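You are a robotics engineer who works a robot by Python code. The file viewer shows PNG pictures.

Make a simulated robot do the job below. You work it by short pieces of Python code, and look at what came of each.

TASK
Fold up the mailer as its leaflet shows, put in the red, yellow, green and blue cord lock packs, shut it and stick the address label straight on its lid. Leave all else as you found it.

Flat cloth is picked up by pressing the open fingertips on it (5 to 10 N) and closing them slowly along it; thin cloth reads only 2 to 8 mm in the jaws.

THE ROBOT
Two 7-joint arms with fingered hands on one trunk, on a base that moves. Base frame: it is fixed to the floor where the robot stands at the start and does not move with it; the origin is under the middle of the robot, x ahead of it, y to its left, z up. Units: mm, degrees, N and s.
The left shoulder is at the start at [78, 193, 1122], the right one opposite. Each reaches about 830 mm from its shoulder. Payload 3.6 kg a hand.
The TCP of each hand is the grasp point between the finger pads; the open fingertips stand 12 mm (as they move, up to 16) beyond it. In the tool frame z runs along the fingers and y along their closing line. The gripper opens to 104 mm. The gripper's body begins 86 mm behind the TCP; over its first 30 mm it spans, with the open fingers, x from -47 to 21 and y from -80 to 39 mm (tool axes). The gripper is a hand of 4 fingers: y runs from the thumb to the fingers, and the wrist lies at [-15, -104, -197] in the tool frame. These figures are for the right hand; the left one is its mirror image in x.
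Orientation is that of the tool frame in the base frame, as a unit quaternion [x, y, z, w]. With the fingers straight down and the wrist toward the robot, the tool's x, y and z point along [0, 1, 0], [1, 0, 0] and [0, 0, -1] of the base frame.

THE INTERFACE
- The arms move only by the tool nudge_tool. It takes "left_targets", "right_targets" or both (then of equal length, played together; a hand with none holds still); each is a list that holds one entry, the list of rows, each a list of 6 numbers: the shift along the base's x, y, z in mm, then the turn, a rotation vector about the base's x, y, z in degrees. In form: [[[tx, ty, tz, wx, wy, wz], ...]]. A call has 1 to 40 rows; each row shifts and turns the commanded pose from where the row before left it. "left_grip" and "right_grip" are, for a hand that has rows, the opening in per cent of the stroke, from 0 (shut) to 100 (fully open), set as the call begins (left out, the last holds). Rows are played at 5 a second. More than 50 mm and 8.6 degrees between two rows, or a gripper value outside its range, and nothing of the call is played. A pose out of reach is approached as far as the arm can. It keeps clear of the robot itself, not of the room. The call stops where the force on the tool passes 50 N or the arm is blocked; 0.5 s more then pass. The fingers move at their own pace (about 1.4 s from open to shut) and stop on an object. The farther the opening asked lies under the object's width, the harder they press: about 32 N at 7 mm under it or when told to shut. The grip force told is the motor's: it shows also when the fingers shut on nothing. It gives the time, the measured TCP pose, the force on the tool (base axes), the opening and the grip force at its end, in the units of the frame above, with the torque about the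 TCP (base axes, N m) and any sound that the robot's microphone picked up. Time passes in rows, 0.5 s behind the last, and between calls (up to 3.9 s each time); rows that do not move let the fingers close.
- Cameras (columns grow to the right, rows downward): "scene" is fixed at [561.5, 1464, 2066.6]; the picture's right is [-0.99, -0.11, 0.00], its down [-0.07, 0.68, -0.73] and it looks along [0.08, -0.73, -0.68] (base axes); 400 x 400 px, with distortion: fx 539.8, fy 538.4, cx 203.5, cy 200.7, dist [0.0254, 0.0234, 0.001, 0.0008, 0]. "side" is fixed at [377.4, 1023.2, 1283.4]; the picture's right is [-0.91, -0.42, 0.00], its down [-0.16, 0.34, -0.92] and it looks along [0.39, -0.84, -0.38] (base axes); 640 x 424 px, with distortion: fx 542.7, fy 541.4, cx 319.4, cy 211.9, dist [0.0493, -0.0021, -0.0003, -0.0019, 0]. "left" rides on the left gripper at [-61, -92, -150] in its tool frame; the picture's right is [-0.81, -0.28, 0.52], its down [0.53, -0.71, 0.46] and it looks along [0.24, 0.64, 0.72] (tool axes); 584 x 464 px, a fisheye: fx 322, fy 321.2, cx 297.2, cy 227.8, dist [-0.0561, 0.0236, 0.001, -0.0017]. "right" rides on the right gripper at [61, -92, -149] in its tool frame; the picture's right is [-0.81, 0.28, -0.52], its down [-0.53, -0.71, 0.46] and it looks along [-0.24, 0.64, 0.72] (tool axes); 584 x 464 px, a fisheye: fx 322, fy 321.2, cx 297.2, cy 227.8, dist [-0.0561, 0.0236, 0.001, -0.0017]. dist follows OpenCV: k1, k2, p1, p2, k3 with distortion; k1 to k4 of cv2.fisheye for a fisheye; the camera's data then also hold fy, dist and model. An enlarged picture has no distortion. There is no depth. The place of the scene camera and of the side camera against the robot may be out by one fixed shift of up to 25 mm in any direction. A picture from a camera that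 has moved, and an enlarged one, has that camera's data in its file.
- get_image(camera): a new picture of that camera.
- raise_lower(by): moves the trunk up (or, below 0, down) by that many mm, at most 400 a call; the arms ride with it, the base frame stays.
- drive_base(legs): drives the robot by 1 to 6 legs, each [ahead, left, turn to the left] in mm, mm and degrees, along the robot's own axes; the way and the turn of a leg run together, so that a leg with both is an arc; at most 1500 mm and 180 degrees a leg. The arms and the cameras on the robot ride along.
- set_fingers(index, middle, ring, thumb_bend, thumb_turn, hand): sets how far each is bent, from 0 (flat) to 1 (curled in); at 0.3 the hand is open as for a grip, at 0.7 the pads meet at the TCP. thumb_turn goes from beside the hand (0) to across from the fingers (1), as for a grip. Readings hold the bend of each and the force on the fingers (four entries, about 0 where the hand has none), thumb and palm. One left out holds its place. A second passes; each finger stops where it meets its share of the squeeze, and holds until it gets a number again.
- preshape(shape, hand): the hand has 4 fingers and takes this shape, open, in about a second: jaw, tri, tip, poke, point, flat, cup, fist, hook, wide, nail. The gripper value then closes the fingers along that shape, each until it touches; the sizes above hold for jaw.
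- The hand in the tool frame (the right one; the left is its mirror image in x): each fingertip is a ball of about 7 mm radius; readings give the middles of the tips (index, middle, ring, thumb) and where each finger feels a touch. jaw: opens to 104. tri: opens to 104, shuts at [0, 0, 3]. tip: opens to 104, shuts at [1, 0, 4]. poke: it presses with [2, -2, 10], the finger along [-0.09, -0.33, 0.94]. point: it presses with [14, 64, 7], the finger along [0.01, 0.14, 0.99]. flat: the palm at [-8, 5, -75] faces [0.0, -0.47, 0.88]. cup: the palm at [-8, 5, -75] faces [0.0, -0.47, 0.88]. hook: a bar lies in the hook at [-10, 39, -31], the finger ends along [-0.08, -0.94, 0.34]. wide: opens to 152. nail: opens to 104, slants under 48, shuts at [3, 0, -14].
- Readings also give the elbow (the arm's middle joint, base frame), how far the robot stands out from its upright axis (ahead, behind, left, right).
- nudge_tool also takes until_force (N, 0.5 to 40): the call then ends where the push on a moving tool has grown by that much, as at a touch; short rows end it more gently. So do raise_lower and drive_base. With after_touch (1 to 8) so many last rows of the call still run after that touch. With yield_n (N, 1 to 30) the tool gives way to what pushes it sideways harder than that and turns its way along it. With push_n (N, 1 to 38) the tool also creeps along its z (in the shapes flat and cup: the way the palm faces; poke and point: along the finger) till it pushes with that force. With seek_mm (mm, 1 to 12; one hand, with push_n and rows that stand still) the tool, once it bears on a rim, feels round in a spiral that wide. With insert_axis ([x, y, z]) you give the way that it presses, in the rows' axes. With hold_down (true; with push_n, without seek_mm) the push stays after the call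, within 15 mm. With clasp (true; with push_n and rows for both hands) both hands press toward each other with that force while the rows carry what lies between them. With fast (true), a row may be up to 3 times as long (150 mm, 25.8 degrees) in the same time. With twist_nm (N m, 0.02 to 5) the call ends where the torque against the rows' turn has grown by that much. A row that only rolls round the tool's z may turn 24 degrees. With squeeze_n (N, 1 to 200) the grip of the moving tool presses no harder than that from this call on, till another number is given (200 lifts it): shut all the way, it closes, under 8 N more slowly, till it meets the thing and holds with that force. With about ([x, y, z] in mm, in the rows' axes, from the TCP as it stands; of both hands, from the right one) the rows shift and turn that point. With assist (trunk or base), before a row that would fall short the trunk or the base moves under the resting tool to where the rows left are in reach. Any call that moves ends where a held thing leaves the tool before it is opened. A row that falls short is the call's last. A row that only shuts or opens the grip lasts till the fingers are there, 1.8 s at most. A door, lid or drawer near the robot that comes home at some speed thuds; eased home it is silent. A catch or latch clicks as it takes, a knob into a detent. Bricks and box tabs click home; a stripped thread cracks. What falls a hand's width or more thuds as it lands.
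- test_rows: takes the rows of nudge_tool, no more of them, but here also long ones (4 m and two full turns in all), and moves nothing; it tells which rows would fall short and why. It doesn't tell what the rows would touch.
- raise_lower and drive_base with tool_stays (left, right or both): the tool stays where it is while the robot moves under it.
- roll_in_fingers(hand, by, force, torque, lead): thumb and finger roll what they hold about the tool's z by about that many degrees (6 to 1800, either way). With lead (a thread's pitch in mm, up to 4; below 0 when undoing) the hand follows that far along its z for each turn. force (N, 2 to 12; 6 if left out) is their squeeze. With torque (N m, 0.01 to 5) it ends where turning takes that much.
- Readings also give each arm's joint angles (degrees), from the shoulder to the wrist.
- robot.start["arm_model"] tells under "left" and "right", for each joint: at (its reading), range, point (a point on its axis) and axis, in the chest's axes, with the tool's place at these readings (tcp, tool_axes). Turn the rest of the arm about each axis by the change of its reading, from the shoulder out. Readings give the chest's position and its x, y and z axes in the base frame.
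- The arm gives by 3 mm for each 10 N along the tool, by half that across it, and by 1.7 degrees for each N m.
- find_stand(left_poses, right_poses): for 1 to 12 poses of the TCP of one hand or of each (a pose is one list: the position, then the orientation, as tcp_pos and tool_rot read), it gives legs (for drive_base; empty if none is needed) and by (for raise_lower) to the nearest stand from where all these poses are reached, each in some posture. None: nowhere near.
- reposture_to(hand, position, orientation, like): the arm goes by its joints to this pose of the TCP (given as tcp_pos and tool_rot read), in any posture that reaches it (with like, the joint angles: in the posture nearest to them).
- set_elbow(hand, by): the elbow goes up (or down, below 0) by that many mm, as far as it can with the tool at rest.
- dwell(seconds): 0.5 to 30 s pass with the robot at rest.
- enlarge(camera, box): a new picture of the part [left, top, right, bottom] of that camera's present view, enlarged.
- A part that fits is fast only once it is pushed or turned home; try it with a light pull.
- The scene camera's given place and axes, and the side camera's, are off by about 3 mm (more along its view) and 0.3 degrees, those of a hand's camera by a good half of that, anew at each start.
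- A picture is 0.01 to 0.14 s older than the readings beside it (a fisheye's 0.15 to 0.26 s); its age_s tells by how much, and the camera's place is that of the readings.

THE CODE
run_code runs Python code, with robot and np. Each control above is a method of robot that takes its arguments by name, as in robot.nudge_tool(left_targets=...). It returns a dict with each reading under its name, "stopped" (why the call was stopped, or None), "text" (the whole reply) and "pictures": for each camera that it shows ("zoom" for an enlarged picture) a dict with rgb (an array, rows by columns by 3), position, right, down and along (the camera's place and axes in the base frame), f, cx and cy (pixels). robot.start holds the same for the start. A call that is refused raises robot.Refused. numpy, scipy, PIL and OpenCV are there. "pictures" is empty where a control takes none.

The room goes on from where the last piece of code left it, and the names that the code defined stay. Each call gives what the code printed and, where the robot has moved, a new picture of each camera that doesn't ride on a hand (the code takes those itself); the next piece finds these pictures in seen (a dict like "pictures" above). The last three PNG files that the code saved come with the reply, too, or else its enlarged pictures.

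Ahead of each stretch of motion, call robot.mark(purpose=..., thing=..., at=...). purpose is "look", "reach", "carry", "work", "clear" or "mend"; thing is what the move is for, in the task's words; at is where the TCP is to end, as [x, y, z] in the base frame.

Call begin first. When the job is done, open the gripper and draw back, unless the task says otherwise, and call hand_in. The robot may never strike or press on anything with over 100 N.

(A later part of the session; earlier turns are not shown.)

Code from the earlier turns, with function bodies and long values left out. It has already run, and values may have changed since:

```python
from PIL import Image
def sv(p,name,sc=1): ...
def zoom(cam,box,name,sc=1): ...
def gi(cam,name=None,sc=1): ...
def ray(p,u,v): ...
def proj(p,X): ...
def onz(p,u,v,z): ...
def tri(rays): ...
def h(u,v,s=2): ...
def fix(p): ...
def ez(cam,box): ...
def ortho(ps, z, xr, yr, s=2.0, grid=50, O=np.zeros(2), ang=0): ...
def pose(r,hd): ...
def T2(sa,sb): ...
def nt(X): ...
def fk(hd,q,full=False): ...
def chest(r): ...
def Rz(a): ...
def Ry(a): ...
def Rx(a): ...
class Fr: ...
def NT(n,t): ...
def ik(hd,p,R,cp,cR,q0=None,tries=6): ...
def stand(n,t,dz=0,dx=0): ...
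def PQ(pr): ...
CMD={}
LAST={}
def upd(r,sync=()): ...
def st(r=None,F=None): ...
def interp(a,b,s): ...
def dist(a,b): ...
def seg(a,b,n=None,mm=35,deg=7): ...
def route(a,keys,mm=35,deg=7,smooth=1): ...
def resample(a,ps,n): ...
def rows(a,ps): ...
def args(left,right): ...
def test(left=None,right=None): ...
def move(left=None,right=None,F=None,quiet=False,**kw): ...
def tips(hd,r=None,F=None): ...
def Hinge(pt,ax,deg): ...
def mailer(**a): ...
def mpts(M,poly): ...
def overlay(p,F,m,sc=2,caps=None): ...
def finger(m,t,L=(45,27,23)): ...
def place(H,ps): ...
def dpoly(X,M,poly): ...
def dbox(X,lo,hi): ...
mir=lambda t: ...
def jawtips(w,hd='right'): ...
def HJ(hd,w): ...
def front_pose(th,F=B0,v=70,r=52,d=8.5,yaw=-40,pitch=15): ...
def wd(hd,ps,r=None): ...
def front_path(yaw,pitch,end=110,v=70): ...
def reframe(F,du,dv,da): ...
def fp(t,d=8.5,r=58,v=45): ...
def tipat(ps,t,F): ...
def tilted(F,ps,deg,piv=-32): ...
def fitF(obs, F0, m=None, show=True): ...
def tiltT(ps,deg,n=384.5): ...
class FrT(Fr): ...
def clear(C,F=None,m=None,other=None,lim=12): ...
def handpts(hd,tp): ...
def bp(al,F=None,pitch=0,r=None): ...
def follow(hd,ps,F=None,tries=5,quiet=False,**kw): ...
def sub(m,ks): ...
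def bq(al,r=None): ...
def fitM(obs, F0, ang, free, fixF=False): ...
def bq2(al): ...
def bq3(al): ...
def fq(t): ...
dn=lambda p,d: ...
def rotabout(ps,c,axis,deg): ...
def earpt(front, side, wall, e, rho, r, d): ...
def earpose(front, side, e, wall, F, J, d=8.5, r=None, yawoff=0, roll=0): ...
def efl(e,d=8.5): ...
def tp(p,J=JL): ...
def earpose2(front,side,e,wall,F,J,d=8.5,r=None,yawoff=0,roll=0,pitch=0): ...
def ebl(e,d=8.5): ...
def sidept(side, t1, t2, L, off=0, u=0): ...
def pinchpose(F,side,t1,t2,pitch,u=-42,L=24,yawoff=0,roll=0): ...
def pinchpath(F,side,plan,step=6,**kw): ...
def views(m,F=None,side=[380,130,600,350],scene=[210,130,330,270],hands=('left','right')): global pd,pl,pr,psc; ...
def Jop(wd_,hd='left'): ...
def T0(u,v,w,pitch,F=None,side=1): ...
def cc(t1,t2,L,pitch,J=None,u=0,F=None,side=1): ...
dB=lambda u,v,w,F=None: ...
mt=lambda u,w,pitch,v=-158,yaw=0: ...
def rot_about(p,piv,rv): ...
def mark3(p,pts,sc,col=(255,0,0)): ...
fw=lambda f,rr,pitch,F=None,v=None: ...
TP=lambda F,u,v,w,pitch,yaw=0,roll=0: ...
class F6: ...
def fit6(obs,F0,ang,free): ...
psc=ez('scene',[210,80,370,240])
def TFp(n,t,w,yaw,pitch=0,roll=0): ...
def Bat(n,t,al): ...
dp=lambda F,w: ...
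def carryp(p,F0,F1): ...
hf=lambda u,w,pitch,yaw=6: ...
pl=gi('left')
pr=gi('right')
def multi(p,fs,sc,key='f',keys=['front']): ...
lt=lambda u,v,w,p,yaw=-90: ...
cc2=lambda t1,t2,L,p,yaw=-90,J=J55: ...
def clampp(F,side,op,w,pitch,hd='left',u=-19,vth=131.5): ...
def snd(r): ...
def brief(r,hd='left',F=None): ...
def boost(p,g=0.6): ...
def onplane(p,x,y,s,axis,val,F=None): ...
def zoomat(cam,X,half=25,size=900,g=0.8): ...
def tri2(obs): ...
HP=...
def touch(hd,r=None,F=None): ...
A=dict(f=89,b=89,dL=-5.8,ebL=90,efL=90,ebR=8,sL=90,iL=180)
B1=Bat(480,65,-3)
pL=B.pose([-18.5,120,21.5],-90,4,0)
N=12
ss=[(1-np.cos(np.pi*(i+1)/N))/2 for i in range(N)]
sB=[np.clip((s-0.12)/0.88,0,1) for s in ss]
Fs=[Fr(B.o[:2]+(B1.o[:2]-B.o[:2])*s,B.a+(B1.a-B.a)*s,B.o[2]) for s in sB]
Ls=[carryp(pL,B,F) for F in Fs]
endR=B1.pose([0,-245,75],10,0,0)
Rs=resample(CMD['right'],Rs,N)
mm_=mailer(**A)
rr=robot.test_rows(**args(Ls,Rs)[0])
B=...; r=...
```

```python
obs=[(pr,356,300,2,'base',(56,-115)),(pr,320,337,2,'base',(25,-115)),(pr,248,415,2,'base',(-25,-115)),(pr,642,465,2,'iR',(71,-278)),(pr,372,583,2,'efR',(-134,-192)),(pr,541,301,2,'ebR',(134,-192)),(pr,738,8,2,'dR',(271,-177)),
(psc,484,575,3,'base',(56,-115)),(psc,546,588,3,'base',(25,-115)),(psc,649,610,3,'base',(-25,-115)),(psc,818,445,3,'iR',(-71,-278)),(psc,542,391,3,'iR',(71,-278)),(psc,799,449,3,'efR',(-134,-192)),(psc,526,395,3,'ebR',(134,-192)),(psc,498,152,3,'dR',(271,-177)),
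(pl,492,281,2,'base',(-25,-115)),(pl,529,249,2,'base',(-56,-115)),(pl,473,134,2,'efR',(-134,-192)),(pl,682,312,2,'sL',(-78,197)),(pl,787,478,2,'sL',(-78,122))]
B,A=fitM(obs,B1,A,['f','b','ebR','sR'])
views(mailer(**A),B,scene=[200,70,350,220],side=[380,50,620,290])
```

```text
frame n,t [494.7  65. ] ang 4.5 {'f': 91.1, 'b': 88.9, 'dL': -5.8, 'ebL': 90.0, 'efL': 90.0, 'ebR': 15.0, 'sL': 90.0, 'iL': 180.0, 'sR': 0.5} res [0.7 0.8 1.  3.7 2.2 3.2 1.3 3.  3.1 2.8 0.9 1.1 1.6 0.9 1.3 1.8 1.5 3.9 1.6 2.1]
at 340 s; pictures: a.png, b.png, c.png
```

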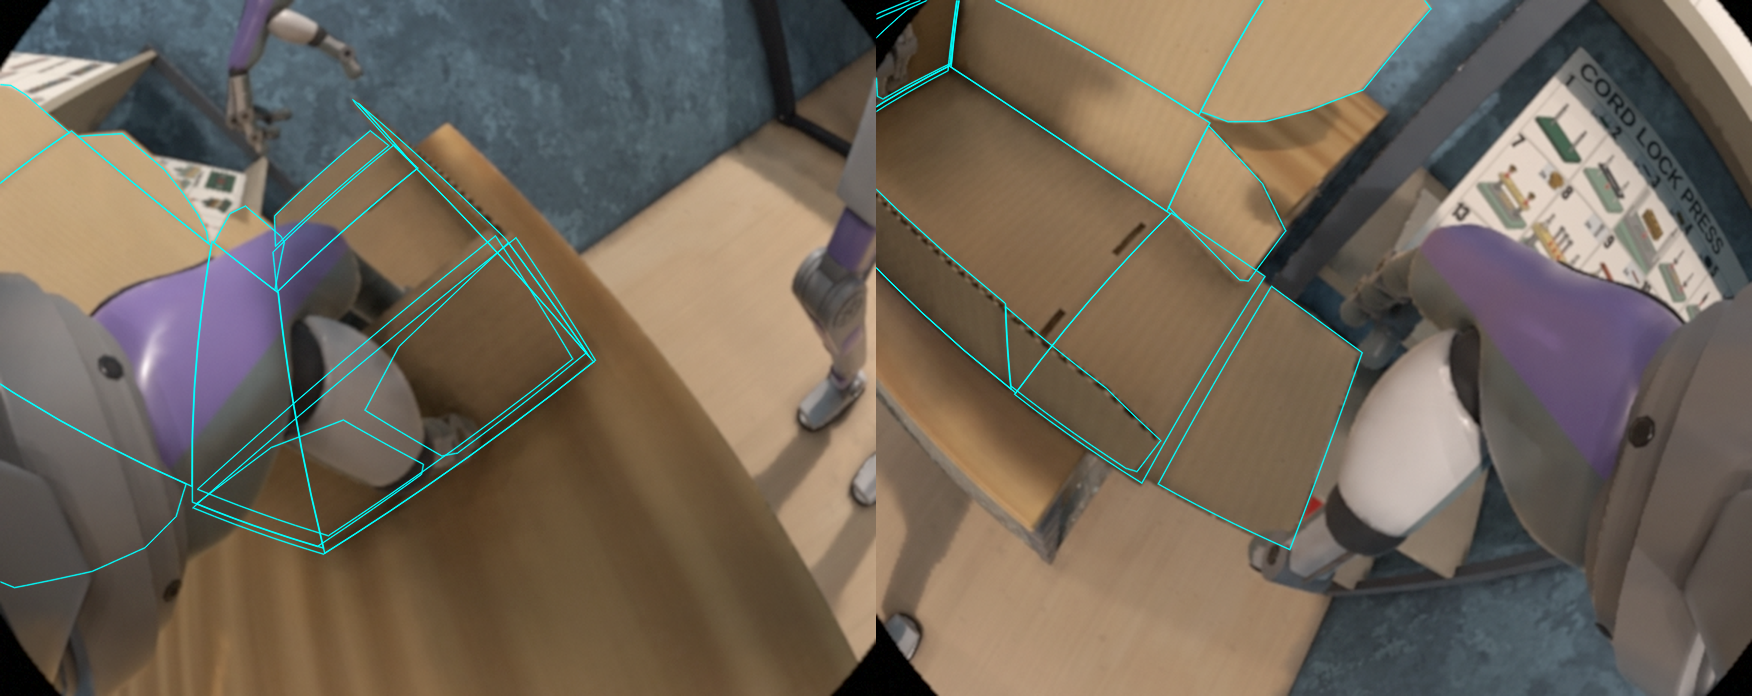

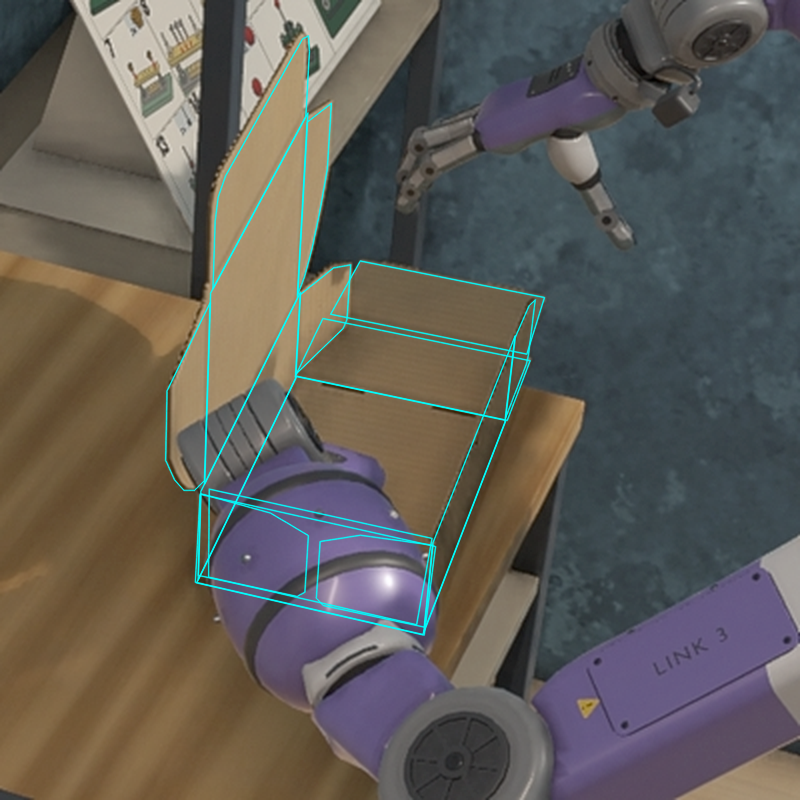

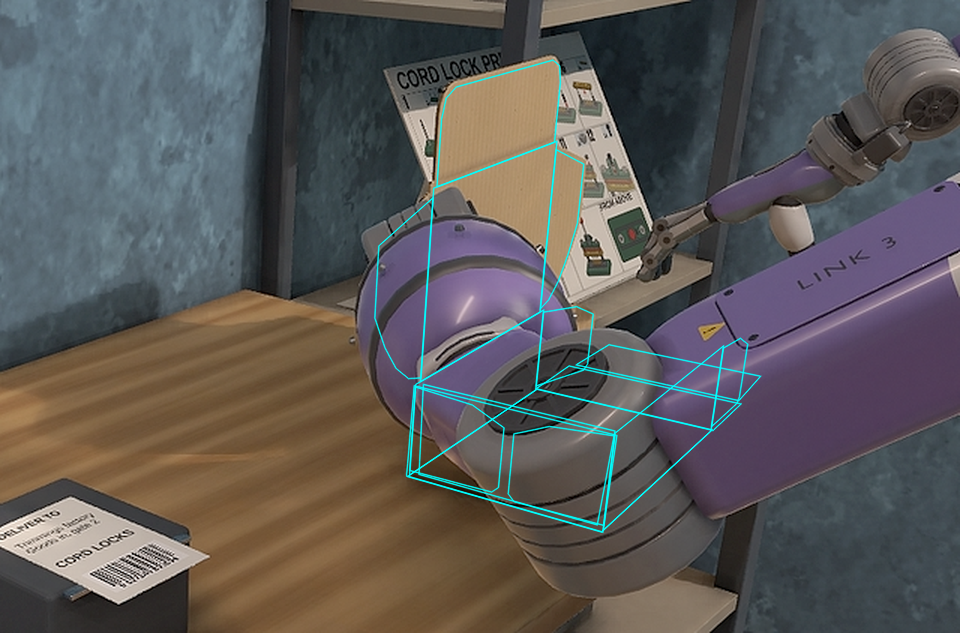

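```python
JW=np.array(LAST['r']['right_fingertips'])
def Jw(op,hd='right'):
    J=Jop(min(op,104),hd)
    if op>104:
        k=(op-104)/42;J=J*(1-k)+k*JW*([1,1,1] if hd=='right' else [-1,1,1])
    return J
def earsim(poses,Js,F,A0,keys=('efR','ebR'),hd='right'):
    a=dict(A0);out=[]
    for p,J in zip(poses,Js):
        X,rad,Nm=place(handpts(hd,J),p);Xb=F.inv(X);row=[]
        for k in keys:
            for it in range(60):
                M,poly=mailer(**a)[k];d=dpoly(Xb,M,poly)-rad-1.5
                if d.min()>=0:break
                a[k]=a.get(k,0)+1
            row+=[a.get(k,0),Nm[d.argmin()],round(d.min(),1)]
        m={k:v for k,v in mailer(**a).items() if k not in keys}
        out.append((row,clear((X,rad,Nm),F,m,HLh,lim=6)))
    return out
JH=Jop(88,'left')
for v in(30,34,38):
    ph=B.pose([-2,v,7],-90,-12,0,tip=JH[1]);HLh=place(handpts('left',JH),ph);print(v,clear(HLh,B,mailer(**A),lim=10),tp(ph,JH))
ph=B.pose([-2,34,7],-90,-12,0,tip=JH[1]);HLh=place(handpts('left',JH),ph)
print(B.inv(CMD['right'][0]))
P=[];Js=[]
for v in(-230,-215,-200,-185,-170):P.append(B.pose([-7,v,36],0,0,0));Js.append(Jw(146))
for op in(135,120,105,90,78,68):P.append(B.pose([-4,-170,36],0,0,0));Js.append(Jw(op))
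for v in np.arange(-160,-60,8):P.append(B.pose([-3,v,36],0,0,0));Js.append(Jw(68))
for p,(row,c) in zip(P,earsim(P,Js,B,A)):print(B.inv(p[0]).round(0),row,c)
```

```text
30 ['table:middleD 3', 'base:middleD 0', 'efL:thumbD -11', 'ebL:thumbD 9', 'sL:thumbD -10', 'iL:thumbD -10'] [[-19.0, 30.0, 7.0], [15.0, 29.0, 11.0], [-14.0, 131.0, 29.0]]
34 ['table:middleD 3', 'base:middleD 0', 'efL:thumbD -7', 'ebL:thumbD 10', 'sL:thumbD -10', 'iL:thumbP -9'] [[-19.0, 34.0, 7.0], [15.0, 33.0, 11.0], [-14.0, 135.0, 29.0]]
38 ['table:middleD 3', 'base:middleD 0', 'efL:thumbD -5', 'sL:thumbD -10', 'iL:thumbP -9'] [[-19.0, 38.0, 7.0], [15.0, 37.0, 11.0], [-14.0, 139.0, 29.0]]
[ -46.7 -241.8   75. ]
[  -7. -230.   36.] [0, 'thumbD', np.float64(27.8), np.float64(14.953897434304235), 'indexM', np.float64(24.2)] []
[  -7. -215.   36.] [0, 'thumbD', np.float64(13.1), np.float64(14.953897434304235), 'indexM', np.float64(10.1)] []
[  -7. -200.   36.] [1, 'thumbD', np.float64(0.2), np.float64(16.953897434304235), 'indexM', np.float64(0.2)] []
[  -7. -185.   36.] [7, 'thumbD', np.float64(0.2), np.float64(25.953897434304235), 'indexM', np.float64(0.2)] []
[  -7. -170.   36.] [14, 'thumbD', np.float64(0.3), np.float64(38.95389743430424), 'indexM', np.float64(0.5)] []
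[  -4. -170.   36.] [23, 'thumbD', np.float64(0.4), np.float64(41.95389743430424), 'indexM', np.float64(0.5)] []
[  -4. -170.   36.] [29, 'thumbD', np.float64(0.0), np.float64(46.95389743430424), 'indexM', np.float64(0.5)] []
[  -4. -170.   36.] [36, 'thumbD', np.float64(0.7), np.float64(50.95389743430424), 'indexM', np.float64(0.5)] []
[  -4. -170.   36.] [39, 'thumbD', np.float64(0.1), np.float64(53.95389743430424), 'indexM', np.float64(0.9)] []
[  -4. -170.   36.] [43, 'thumbD', np.float64(0.7), np.float64(55.95389743430424), 'indexM', np.float64(1.0)] []
[  -4. -170.   36.] [45, 'thumbD', np.float64(0.1), np.float64(55.95389743430424), 'indexM', np.float64(0.8)] []
[  -3. -160.   36.] [54, 'thumbD', np.float64(0.4), np.float64(63.95389743430424), 'indexM', np.float64(0.2)] []
[  -3. -152.   36.] [63, 'thumbD', np.float64(0.6), np.float64(72.95389743430424), 'indexM', np.float64(0.4)] []
[  -3. -144.   36.] [73, 'thumbD', np.float64(0.4), np.float64(82.95389743430424), 'indexM', np.float64(0.6)] []
[  -3. -136.   36.] [85, 'thumbD', np.float64(0.2), np.float64(92.95389743430424), 'indexM', np.float64(0.1)] []
[  -3. -128.   36.] [99, 'thumbD', np.float64(0.4), np.float64(103.95389743430424), 'indexM', np.float64(0.2)] []
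[  -3. -120.   36.] [113, 'thumbD', np.float64(0.5), np.float64(114.95389743430424), 'indexM', np.float64(0.5)] []
[  -3. -112.   36.] [125, 'thumbD', np.float64(0.2), np.float64(123.95389743430424), 'indexM', np.float64(0.1)] []
[  -3. -104.   36.] [136, 'thumbD', np.float64(0.6), np.float64(132.95389743430422), 'indexM', np.float64(0.6)] []
[ -3. -96.  36.] [144, 'thumbD', np.float64(0.5), np.float64(139.95389743430422), 'middleM', np.float64(0.8)] []
[ -3. -88.  36.] [150, 'thumbD', np.float64(0.3), np.float64(147.95389743430422), 'middleM', np.float64(0.1)] []
[ -3. -80.  36.] [155, 'thumbD', np.float64(0.6), np.float64(154.95389743430422), 'middleM', np.float64(0.5)] []
[ -3. -72.  36.] [158, 'thumbD', np.float64(0.1), np.float64(158.95389743430422), 'middleM', np.float64(0.3)] []
[ -3. -64.  36.] [161, 'thumbD', np.float64(0.4), np.float64(161.95389743430422), 'middleM', np.float64(0.4)] []
at 340 s; pictures: none, as the robot has not moved
```

```python
JH=Jop(104,'left')
for v in(30,34,38,42):
    ph=B.pose([-2,v,7],-90,-10,0,tip=JH[1]);HLh=place(handpts('left',JH),ph);print(v,clear(HLh,B,mailer(**A),lim=8),tp(ph,JH))
ph=B.pose([-2,40,0],-90,-10,0,tip=JH[1])
pre=B.pose([-2,40,14],-90,-10,0,tip=JH[1])
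c=CMD['left']
mid=interp(c,pre,.45);mid=(mid[0]+dB(0,3,6),mid[1])
ps=[c,interp(c,mid,.4),mid,interp(mid,pre,.55),pre]+seg(pre,ph,3)
for p,op in zip(ps,(12,35,58,80,100,104,104,104)):print(B.inv(p[0]).round(0),clear(place(handpts('left',Jop(op,'left')),p),B,mailer(**A),lim=4))
print(robot.test_rows(**args(ps,None)[0])['text'][:40])
```

```text
30 ['table:middleD 3', 'base:middleD 0', 'efL:thumbD 1', 'sL:thumbP -10', 'iL:thumbP -4'] [[-19.0, 30.0, 7.0], [15.0, 29.0, 11.0], [-14.0, 147.0, 28.0]]
34 ['table:middleD 3', 'base:middleD 0', 'efL:thumbP 4', 'sL:thumbP -7', 'iL:thumbP -1'] [[-19.0, 34.0, 7.0], [15.0, 33.0, 11.0], [-14.0, 151.0, 28.0]]
38 ['table:middleD 3', 'base:middleD 0', 'efL:thumbP 6', 'sL:thumbP -3', 'iL:thumbP 3'] [[-19.0, 38.0, 7.0], [15.0, 37.0, 11.0], [-14.0, 155.0, 28.0]]
42 ['table:middleD 3', 'base:middleD 0', 'sL:thumbP 0', 'iL:thumbP 7'] [[-19.0, 42.0, 7.0], [15.0, 41.0, 11.0], [-14.0, 159.0, 28.0]]
[-17. 123.  22.] ['efL:indexD 0', 'sL:indexD 3', 'iL:indexD -4']
[-17. 119.  25.] []
[-16. 114.  31.] []
[-14. 105.  29.] []
[-14.  97.  28.] ['sL:thumbP 1']
[-14.  97.  24.] ['base:middleD 2', 'sL:thumbP -1']
[-14.  97.  19.] ['table:middleD 1', 'base:middleD -2', 'sL:thumbP -2', 'iL:thumbP 4']
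[-14.  97.  14.] ['table:middleD -4', 'base:middleD -7', 'efL:thumbP 4', 'sL:thumbP -5', 'iL:thumbP 1']
every row is in reach
left fingertips at
at 340 s; pictures: scene, side
```

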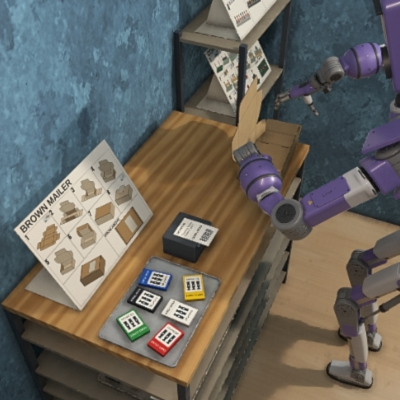

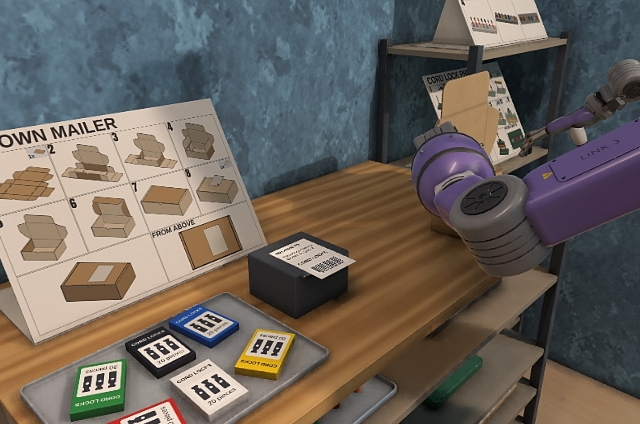

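```python
ph=B.pose([-2,45,-1],-90,-10,0,tip=JH[1]);pre=B.pose([-2,45,14],-90,-10,0,tip=JH[1])
mid=interp(c,pre,.45);mid=(mid[0]+dB(0,3,6),mid[1])
ps=[c,interp(c,mid,.4),mid,interp(mid,pre,.55),pre]+seg(pre,ph,3)
Rs=route(CMD['right'],[B.pose([-10,-225,45],0,0,0,),B.pose([-8,-208,36],0,0,0)],mm=10)
robot.mark(purpose='reach',thing='mailer right ears',at=list(map(float,Rs[-1][0])))
r=move(left=ps,right=resample(CMD['right'],Rs,len(ps)),left_grip=104/1.52,squeeze_n=200,F=B,quiet=True);brief(r);brief(r,'right')
views(mailer(**A),B,scene=[200,70,350,220],side=[380,50,620,290])
```

```text
None w 103.1 F [-2.3  5.5 17.2] ff [0.0, 16.3, 0.0, 0.0, 0.0, 0.0] [[-20.0, 46.0, 8.0], [-4.0, 48.0, 7.0], [13.0, 44.0, 10.0], [-13.0, 161.0, 26.0]] []
None w 151.6 F [-0.4  0.9 -0.2] ff [0.1, 0.0, 0.0, 0.1, 0.1, 0.1] [[73.0, -202.0, 48.0], [74.0, -220.0, 48.0], [74.0, -236.0, 52.0], [-92.0, -209.0, 49.0]] []
at 343 s; pictures: scene, side, a.png, b.png, c.png
```

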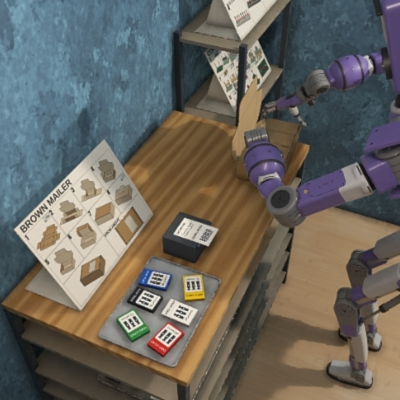

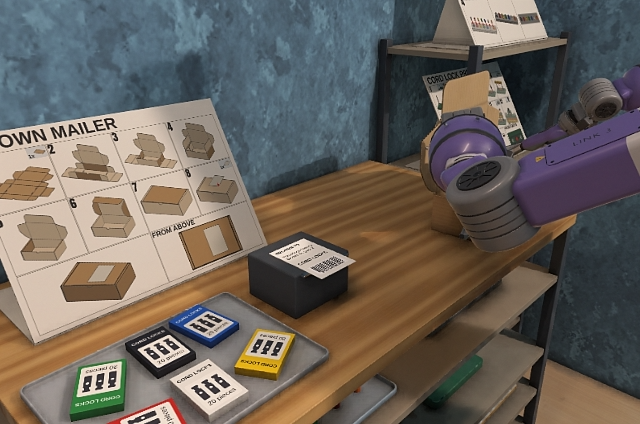

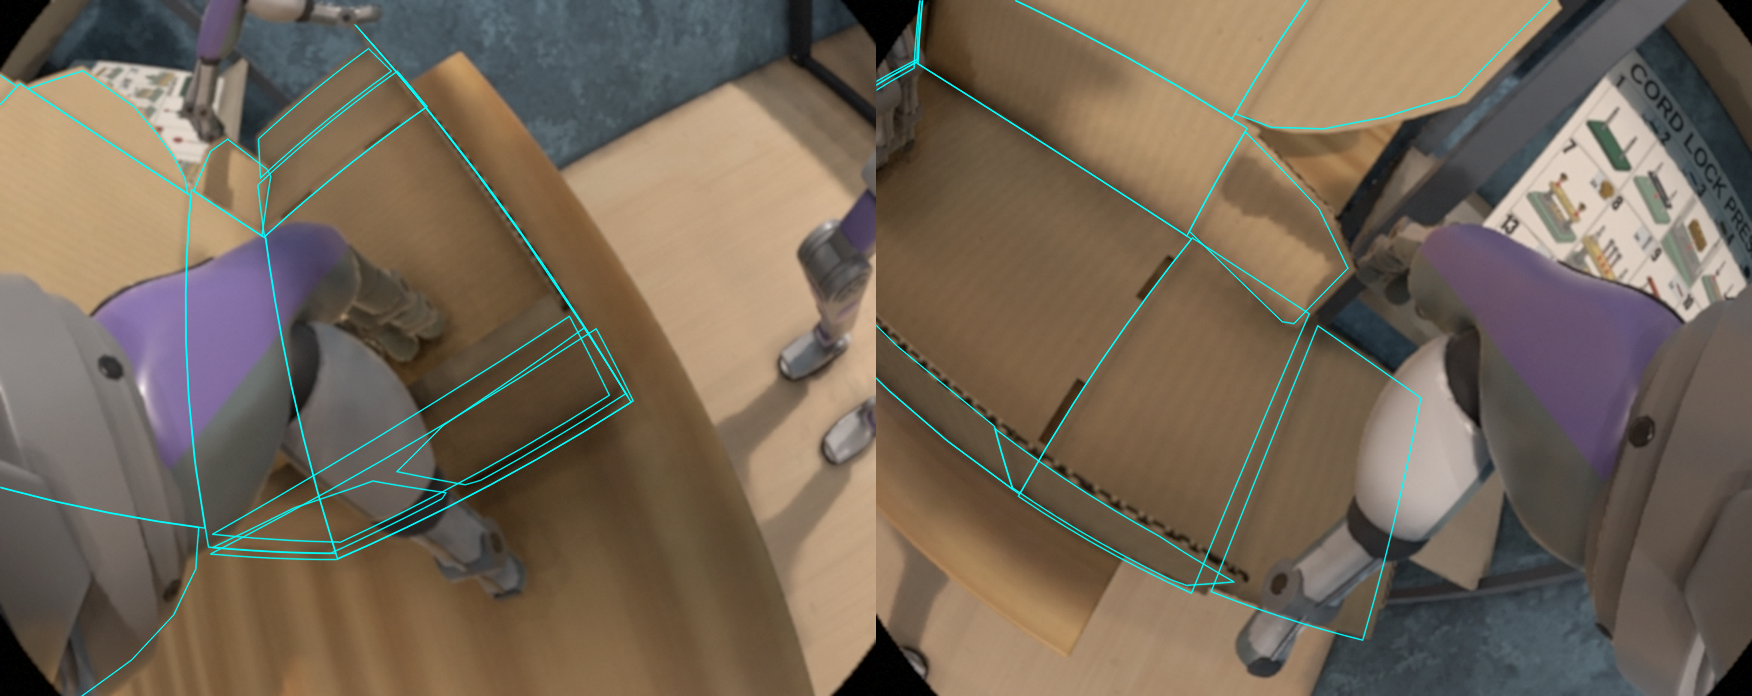

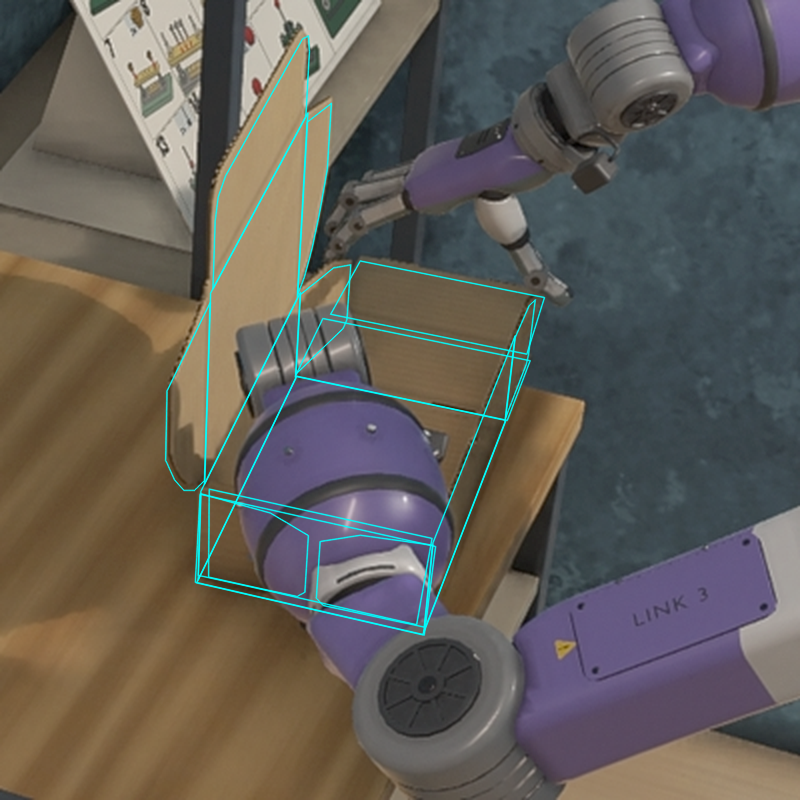

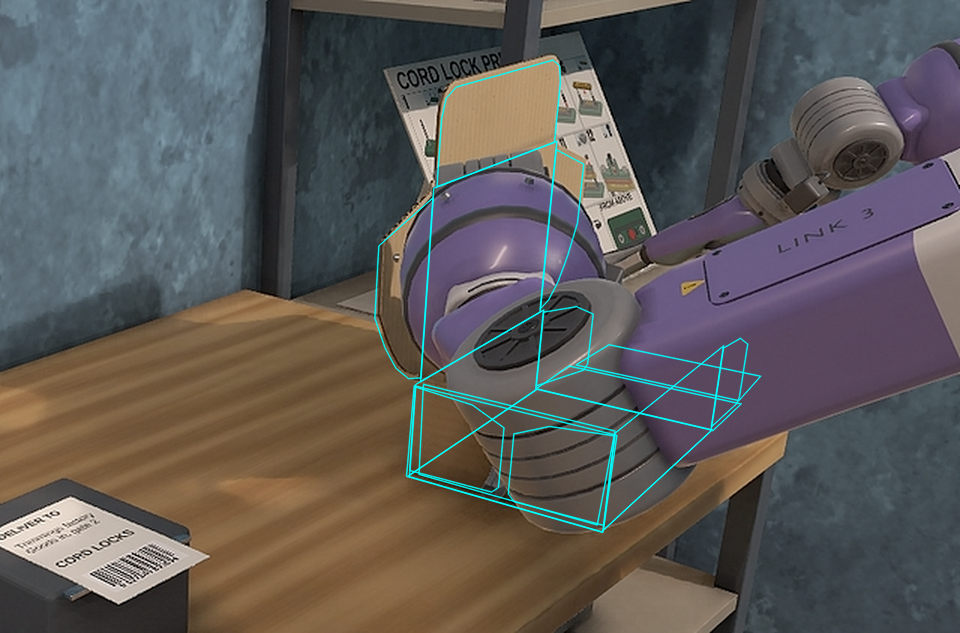

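```python
obs=[(pr,1171-876,258,1.5,'base',(56,-115)),(pr,1140-876,296,1.5,'base',(25,-115)),(pr,1081-876,381,1.5,'base',(-25,-115)),(pr,1247-876,578,1.5,'efR',(-134,-192)),(pr,1562-876,7,1.5,'dR',(271,-177)),(pl,366,41,1.5,'iR',(-71,-278))]
B2,A2=fitM(obs[:5],B,A,['f'])
print(B.inv(B2.o),B2.a-B.a)
B=B2;A=A2
robot.mark(purpose='work',thing='mailer right ears',at=list(map(float,B.P(-3,-80,36))))
ps=[B.pose([-6,-205,36],0,0,0),B.pose([-5,-195,36],0,0,0),B.pose([-5,-184,36],0,0,0),B.pose([-4,-173,36],0,0,0)]
r=move(right=ps,F=B,quiet=True);brief(r,'right');brief(r)
views(mailer(**dict(A,efR=10,ebR=30)),B,scene=[200,70,350,220],side=[380,50,620,290])
```

```text
frame n,t [498.8  60.9] ang 4.0 {'f': 91.7, 'b': 88.9, 'dL': -5.8, 'ebL': 90.0, 'efL': 90.0, 'ebR': 15.0, 'sL': 90.0, 'iL': 180.0, 'sR': 0.5} res [0.3 0.9 0.8 0.3 1.8]
[ 3.8 -4.5  0. ] -0.5282690198421189
None w 151.6 F [ 1.3 -7.9  5.9] ff [0.0, 0.1, 0.1, 0.0, 9.2, 0.1] [[77.0, -169.0, 50.0], [78.0, -187.0, 51.0], [78.0, -203.0, 54.0], [-89.0, -182.0, 54.0]] []
None w 104.4 F [-2.5  5.4 15.4] ff [0.1, 15.1, 0.0, 0.1, 0.0, 0.0] [[-24.0, 50.0, 8.0], [-7.0, 46.0, 7.0], [10.0, 47.0, 10.0], [-18.0, 165.0, 26.0]] []
at 344 s; pictures: scene, side, a.png, b.png, c.png
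```

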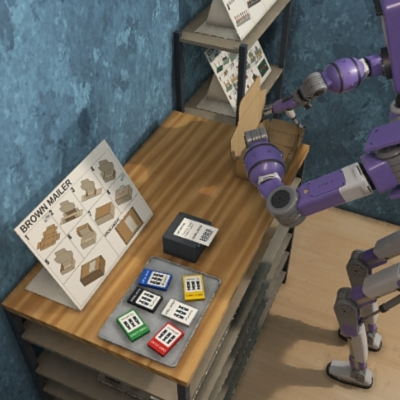

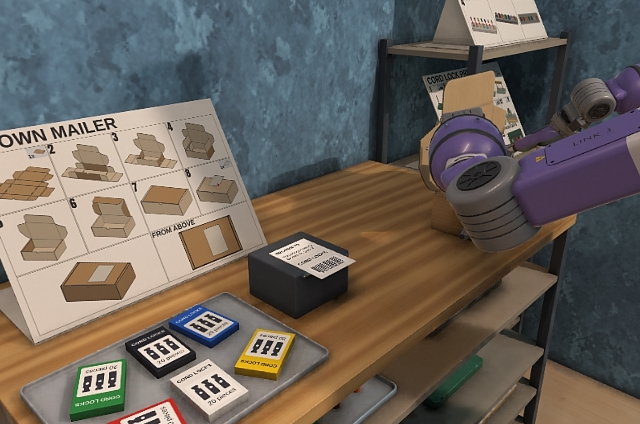

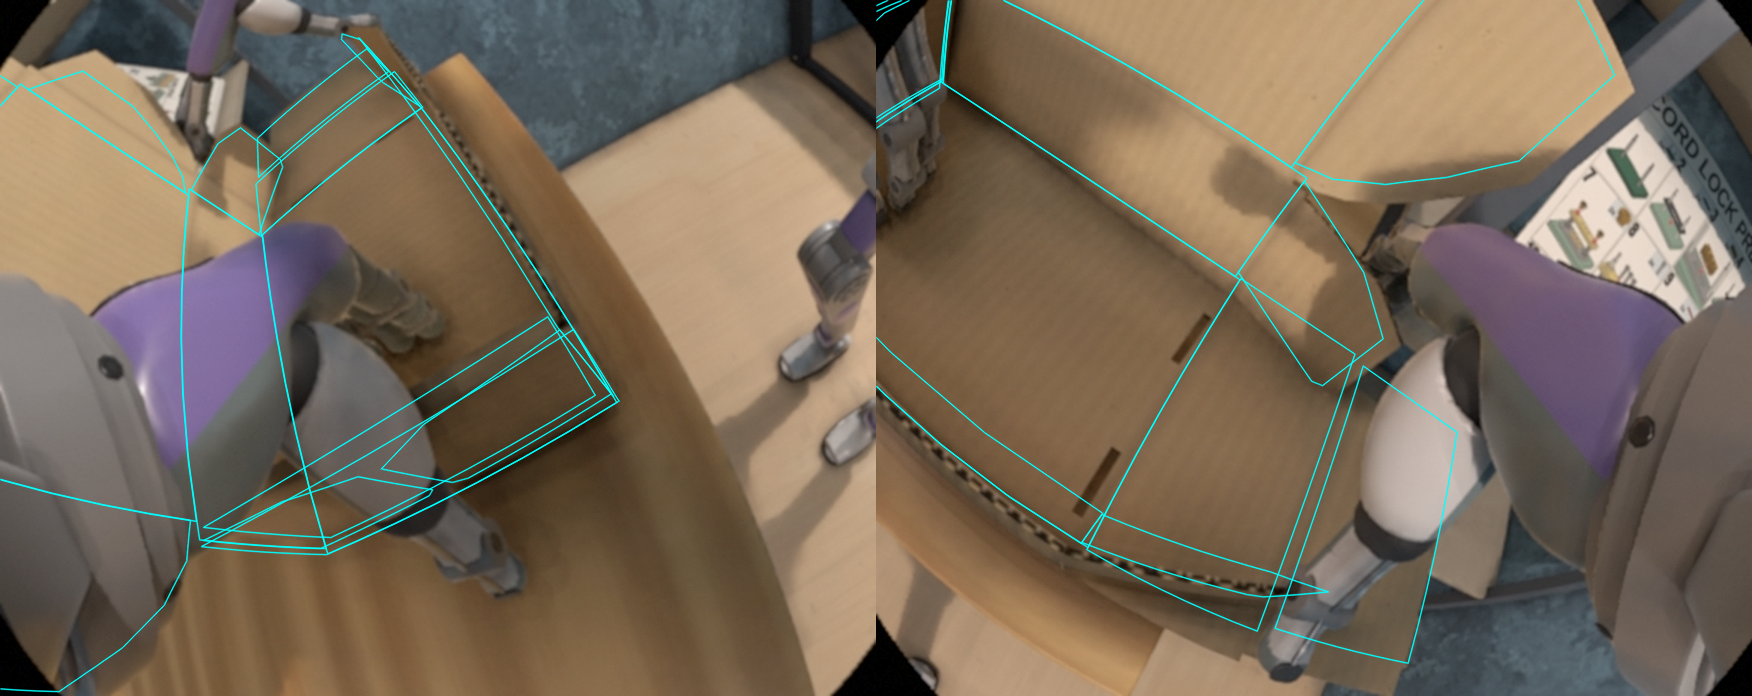

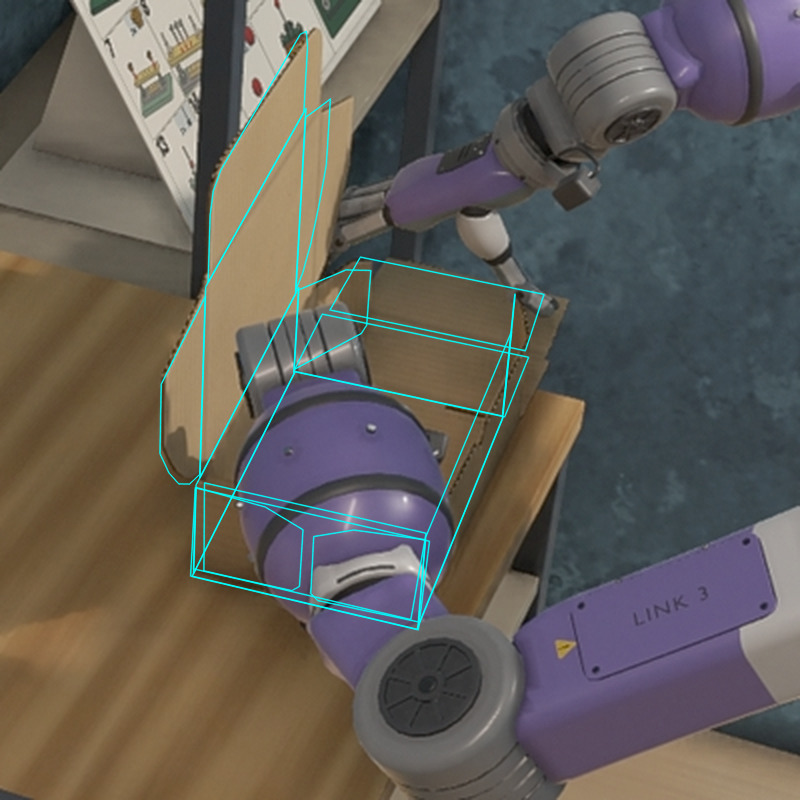

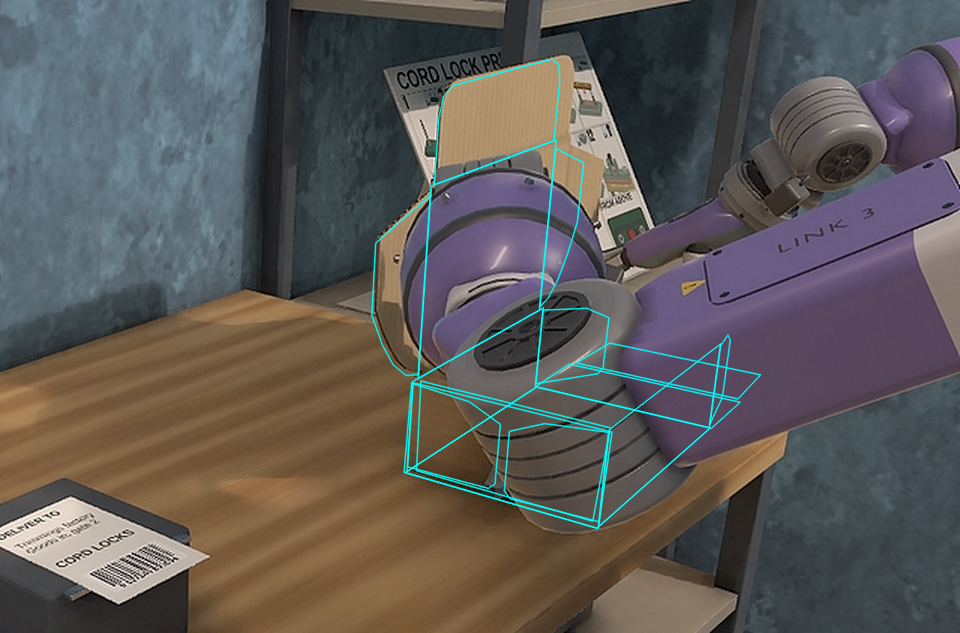

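```python
obs=[(pr,1206-876,316,1.5,'base',(56,-115)),(pr,1175-876,362,1.5,'base',(25,-115)),(pr,1116-876,450,1.5,'base',(-25,-115)),(pr,1077-876,514,1.5,'base',(-56,-115)),(pr,1634-876,91,1.5,'dR',(271,-177)),(psc,354,97,2,'dR',(271,-177)),(psc,570,298,2,'iR',(-71,-278)),(pl,96,50,1.5,'dR',(271,-177))]
B2,A2=fitM(obs,B,A,['b'])
print(B.inv(B2.o),B2.a-B.a)
B=B2;A['b']=A2['b']
print(touch('right'),tips('right',F=B).round(0),B.inv(CMD['right'][0]))
robot.mark(purpose='mend',thing='mailer right ears',at=list(map(float,B.P(-10,-172,36))))
c=CMD['right']
ps=[(c[0]+dB(-3,-13,0),c[1]),B.pose([-10,-197,37],0,0,0),B.pose([-16,-193,36],0,0,0),B.pose([-16,-183,36],0,0,0),B.pose([-14,-173,36],0,0,0)]
print([B.inv(p[0]).round(0) for p in ps])
for p,(row,c_) in zip(ps,earsim(ps,[np.array(LAST['r']['right_fingertips'])]*5,B,A)):print(row,c_)
```

```text
frame n,t [493.   59.6] ang 1.2 {'f': 91.7, 'b': 89.3, 'dL': -5.8, 'ebL': 90.0, 'efL': 90.0, 'ebR': 15.0, 'sL': 90.0, 'iL': 180.0, 'sR': 0.5} res [0.8 0.5 0.6 0.3 1.7 1.8 2.8 1.7]
[-6.  -0.9  0. ] -2.7447104826850097
[None, None, None, [-56.5, -180.3, 58.3]] [[  91. -164.   50.]
 [  92. -182.   51.]
 [  94. -198.   54.]
 [ -74. -184.   54.]] [  10.2 -171.8   36. ]
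[array([   7., -185.,   36.]), array([ -10., -197.,   37.]), array([ -16., -193.,   36.]), array([ -16., -183.,   36.]), array([ -14., -173.,   36.])]
[12, 'thumbD', np.float64(0.9), np.float64(14.953897434304235), 'indexM', np.float64(3.6)] []
[12, 'thumbD', np.float64(17.7), np.float64(16.953897434304235), 'indexD', np.float64(0.8)] []
[12, 'thumbD', np.float64(20.0), np.float64(23.953897434304235), 'indexD', np.float64(1.0)] []
[12, 'thumbD', np.float64(16.0), np.float64(29.953897434304235), 'indexM', np.float64(0.5)] []
[12, 'thumbD', np.float64(10.5), np.float64(36.95389743430424), 'indexM', np.float64(0.5)] []
at 344 s; pictures: none, as the robot has not moved
```

```python
ps=[B.pose([5,-178,37],0,0,0),B.pose([-4,-177,36],0,0,0),B.pose([-12,-172,34],0,0,0),B.pose([-12,-166,33],0,0,0)]
r=move(right=ps,F=B,quiet=True);brief(r,'right');brief(r);print(touch('right'))
views(mailer(**dict(A,efR=10,ebR=35)),B,scene=[200,70,350,220],side=[380,50,620,290])
```

```text
None w 152.1 F [-1.  -0.5  1.5] ff [1.6, 0.0, 0.0, 0.1, 1.5, 0.0] [[69.0, -164.0, 46.0], [69.0, -180.0, 44.0], [69.0, -197.0, 48.0], [-98.0, -161.0, 46.0]] []
None w 104.4 F [-1.7  2.  12.4] ff [0.0, 13.5, 0.1, 0.0, 0.0, 0.0] [[-21.0, 49.0, 8.0], [-4.0, 46.0, 7.0], [13.0, 48.0, 10.0], [-20.0, 165.0, 26.0]] []
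[[53.9, -158.2, 68.0], None, None, [-63.0, -163.1, 67.7]]
at 346 s; pictures: scene, side, a.png, b.png, c.png
```

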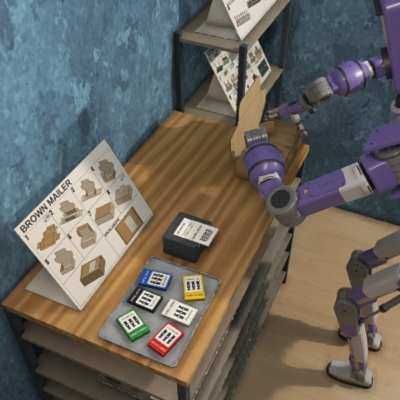

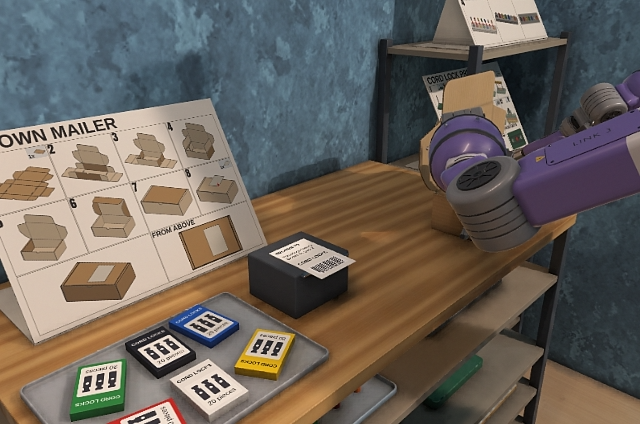

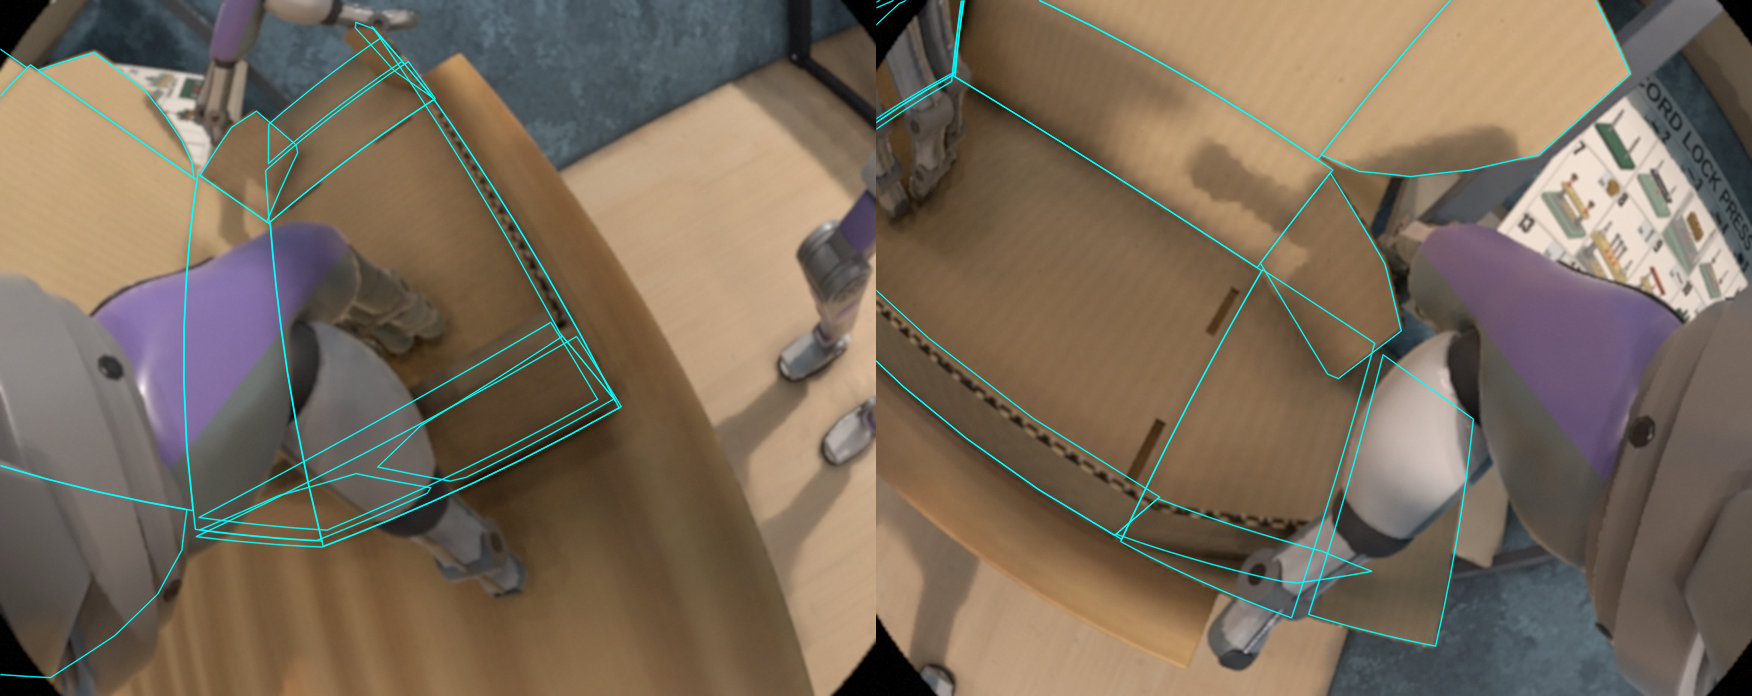

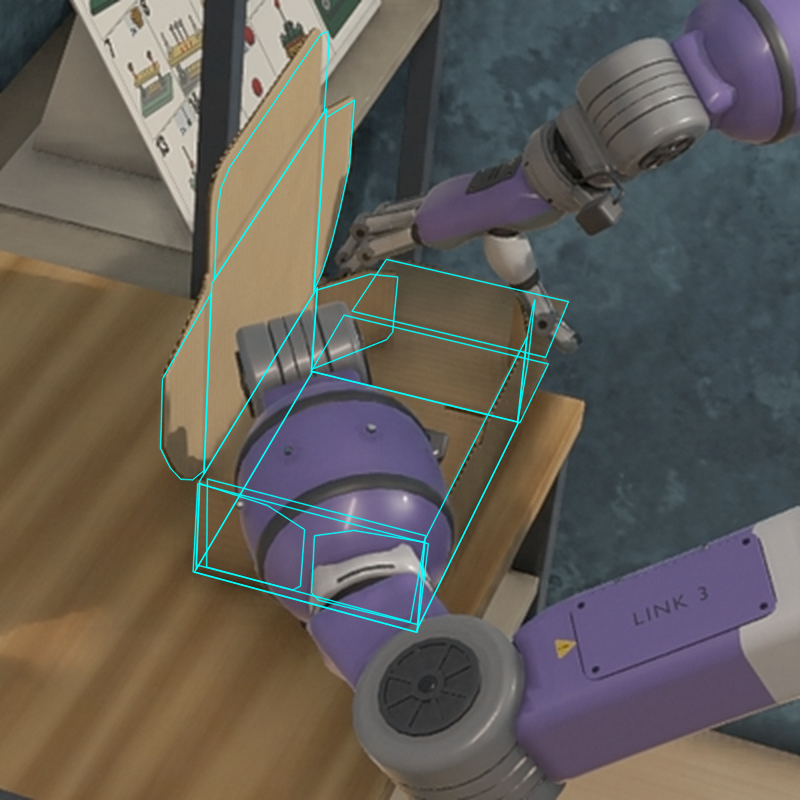

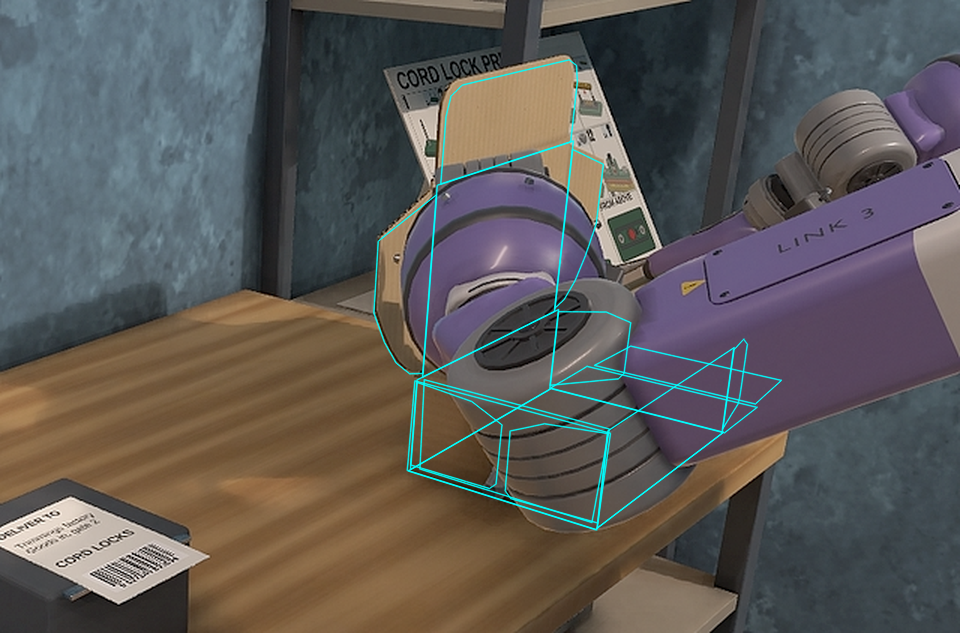

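```python
robot.mark(purpose='work',thing='mailer right ears',at=list(map(float,B.P(-3,-82,34))))
cl=CMD['left'];L2=(cl[0]+dB(0,0,-2.5),cl[1])
ps=[B.pose([u,v,w],0,0,0) for u,v,w in[(-11,-166,34),(-9,-165,35),(-7,-164,36),(-5,-161,36),(-4,-155,36),(-4,-147,36),(-3,-138,36),(-3,-128,36)]]
r=move(left=[L2]*len(ps),right=ps,right_grip=68/1.52,F=B,quiet=True);brief(r,'right');brief(r);print(touch('right'))
if np.linalg.norm(r['right_contact_force'])<7:
    ps=[B.pose([-3,v,35],0,0,0) for v in(-118,-108,-98,-90,-84)]
    r=move(right=ps,F=B,quiet=True);brief(r,'right');brief(r);print(touch('right'))
views(mailer(**dict(A,efR=152,ebR=152)),B,scene=[200,70,350,220],side=[380,50,620,290])
```

```text
None w 35.1 F [-1.1 -2.2 -0.1] ff [1.2, 0.1, 0.1, 0.1, 0.9, 0.0] [[19.0, -124.0, 32.0], [26.0, -140.0, 33.0], [39.0, -156.0, 36.0], [-10.0, -127.0, 36.0]] []
None w 104.6 F [-1.2  1.7 15.5] ff [0.0, 15.9, 0.0, 0.0, 0.1, 0.1] [[-22.0, 47.0, 7.0], [-4.0, 45.0, 7.0], [12.0, 46.0, 9.0], [-21.0, 162.0, 25.0]] []
[[37.8, -113.2, 69.7], None, None, [-29.2, -118.3, 65.1]]
None w 67.1 F [-0.4 -1.1  0.6] ff [0.0, 1.3, 0.0, 0.0, 0.9, 0.0] [[37.0, -80.0, 28.0], [37.0, -97.0, 28.0], [38.0, -113.0, 32.0], [-43.0, -87.0, 28.0]] []
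None w 104.0 F [-0.7  1.3 17.6] ff [0.1, 16.8, 0.0, 0.1, 0.0, 0.1] [[-22.0, 46.0, 7.0], [-3.0, 45.0, 7.0], [12.0, 46.0, 10.0], [-21.0, 162.0, 25.0]] []
[None, [60.8, -93.1, 68.4], None, [-56.9, -80.4, 65.7]]
at 350 s; pictures: scene, side, a.png, b.png, c.png
```

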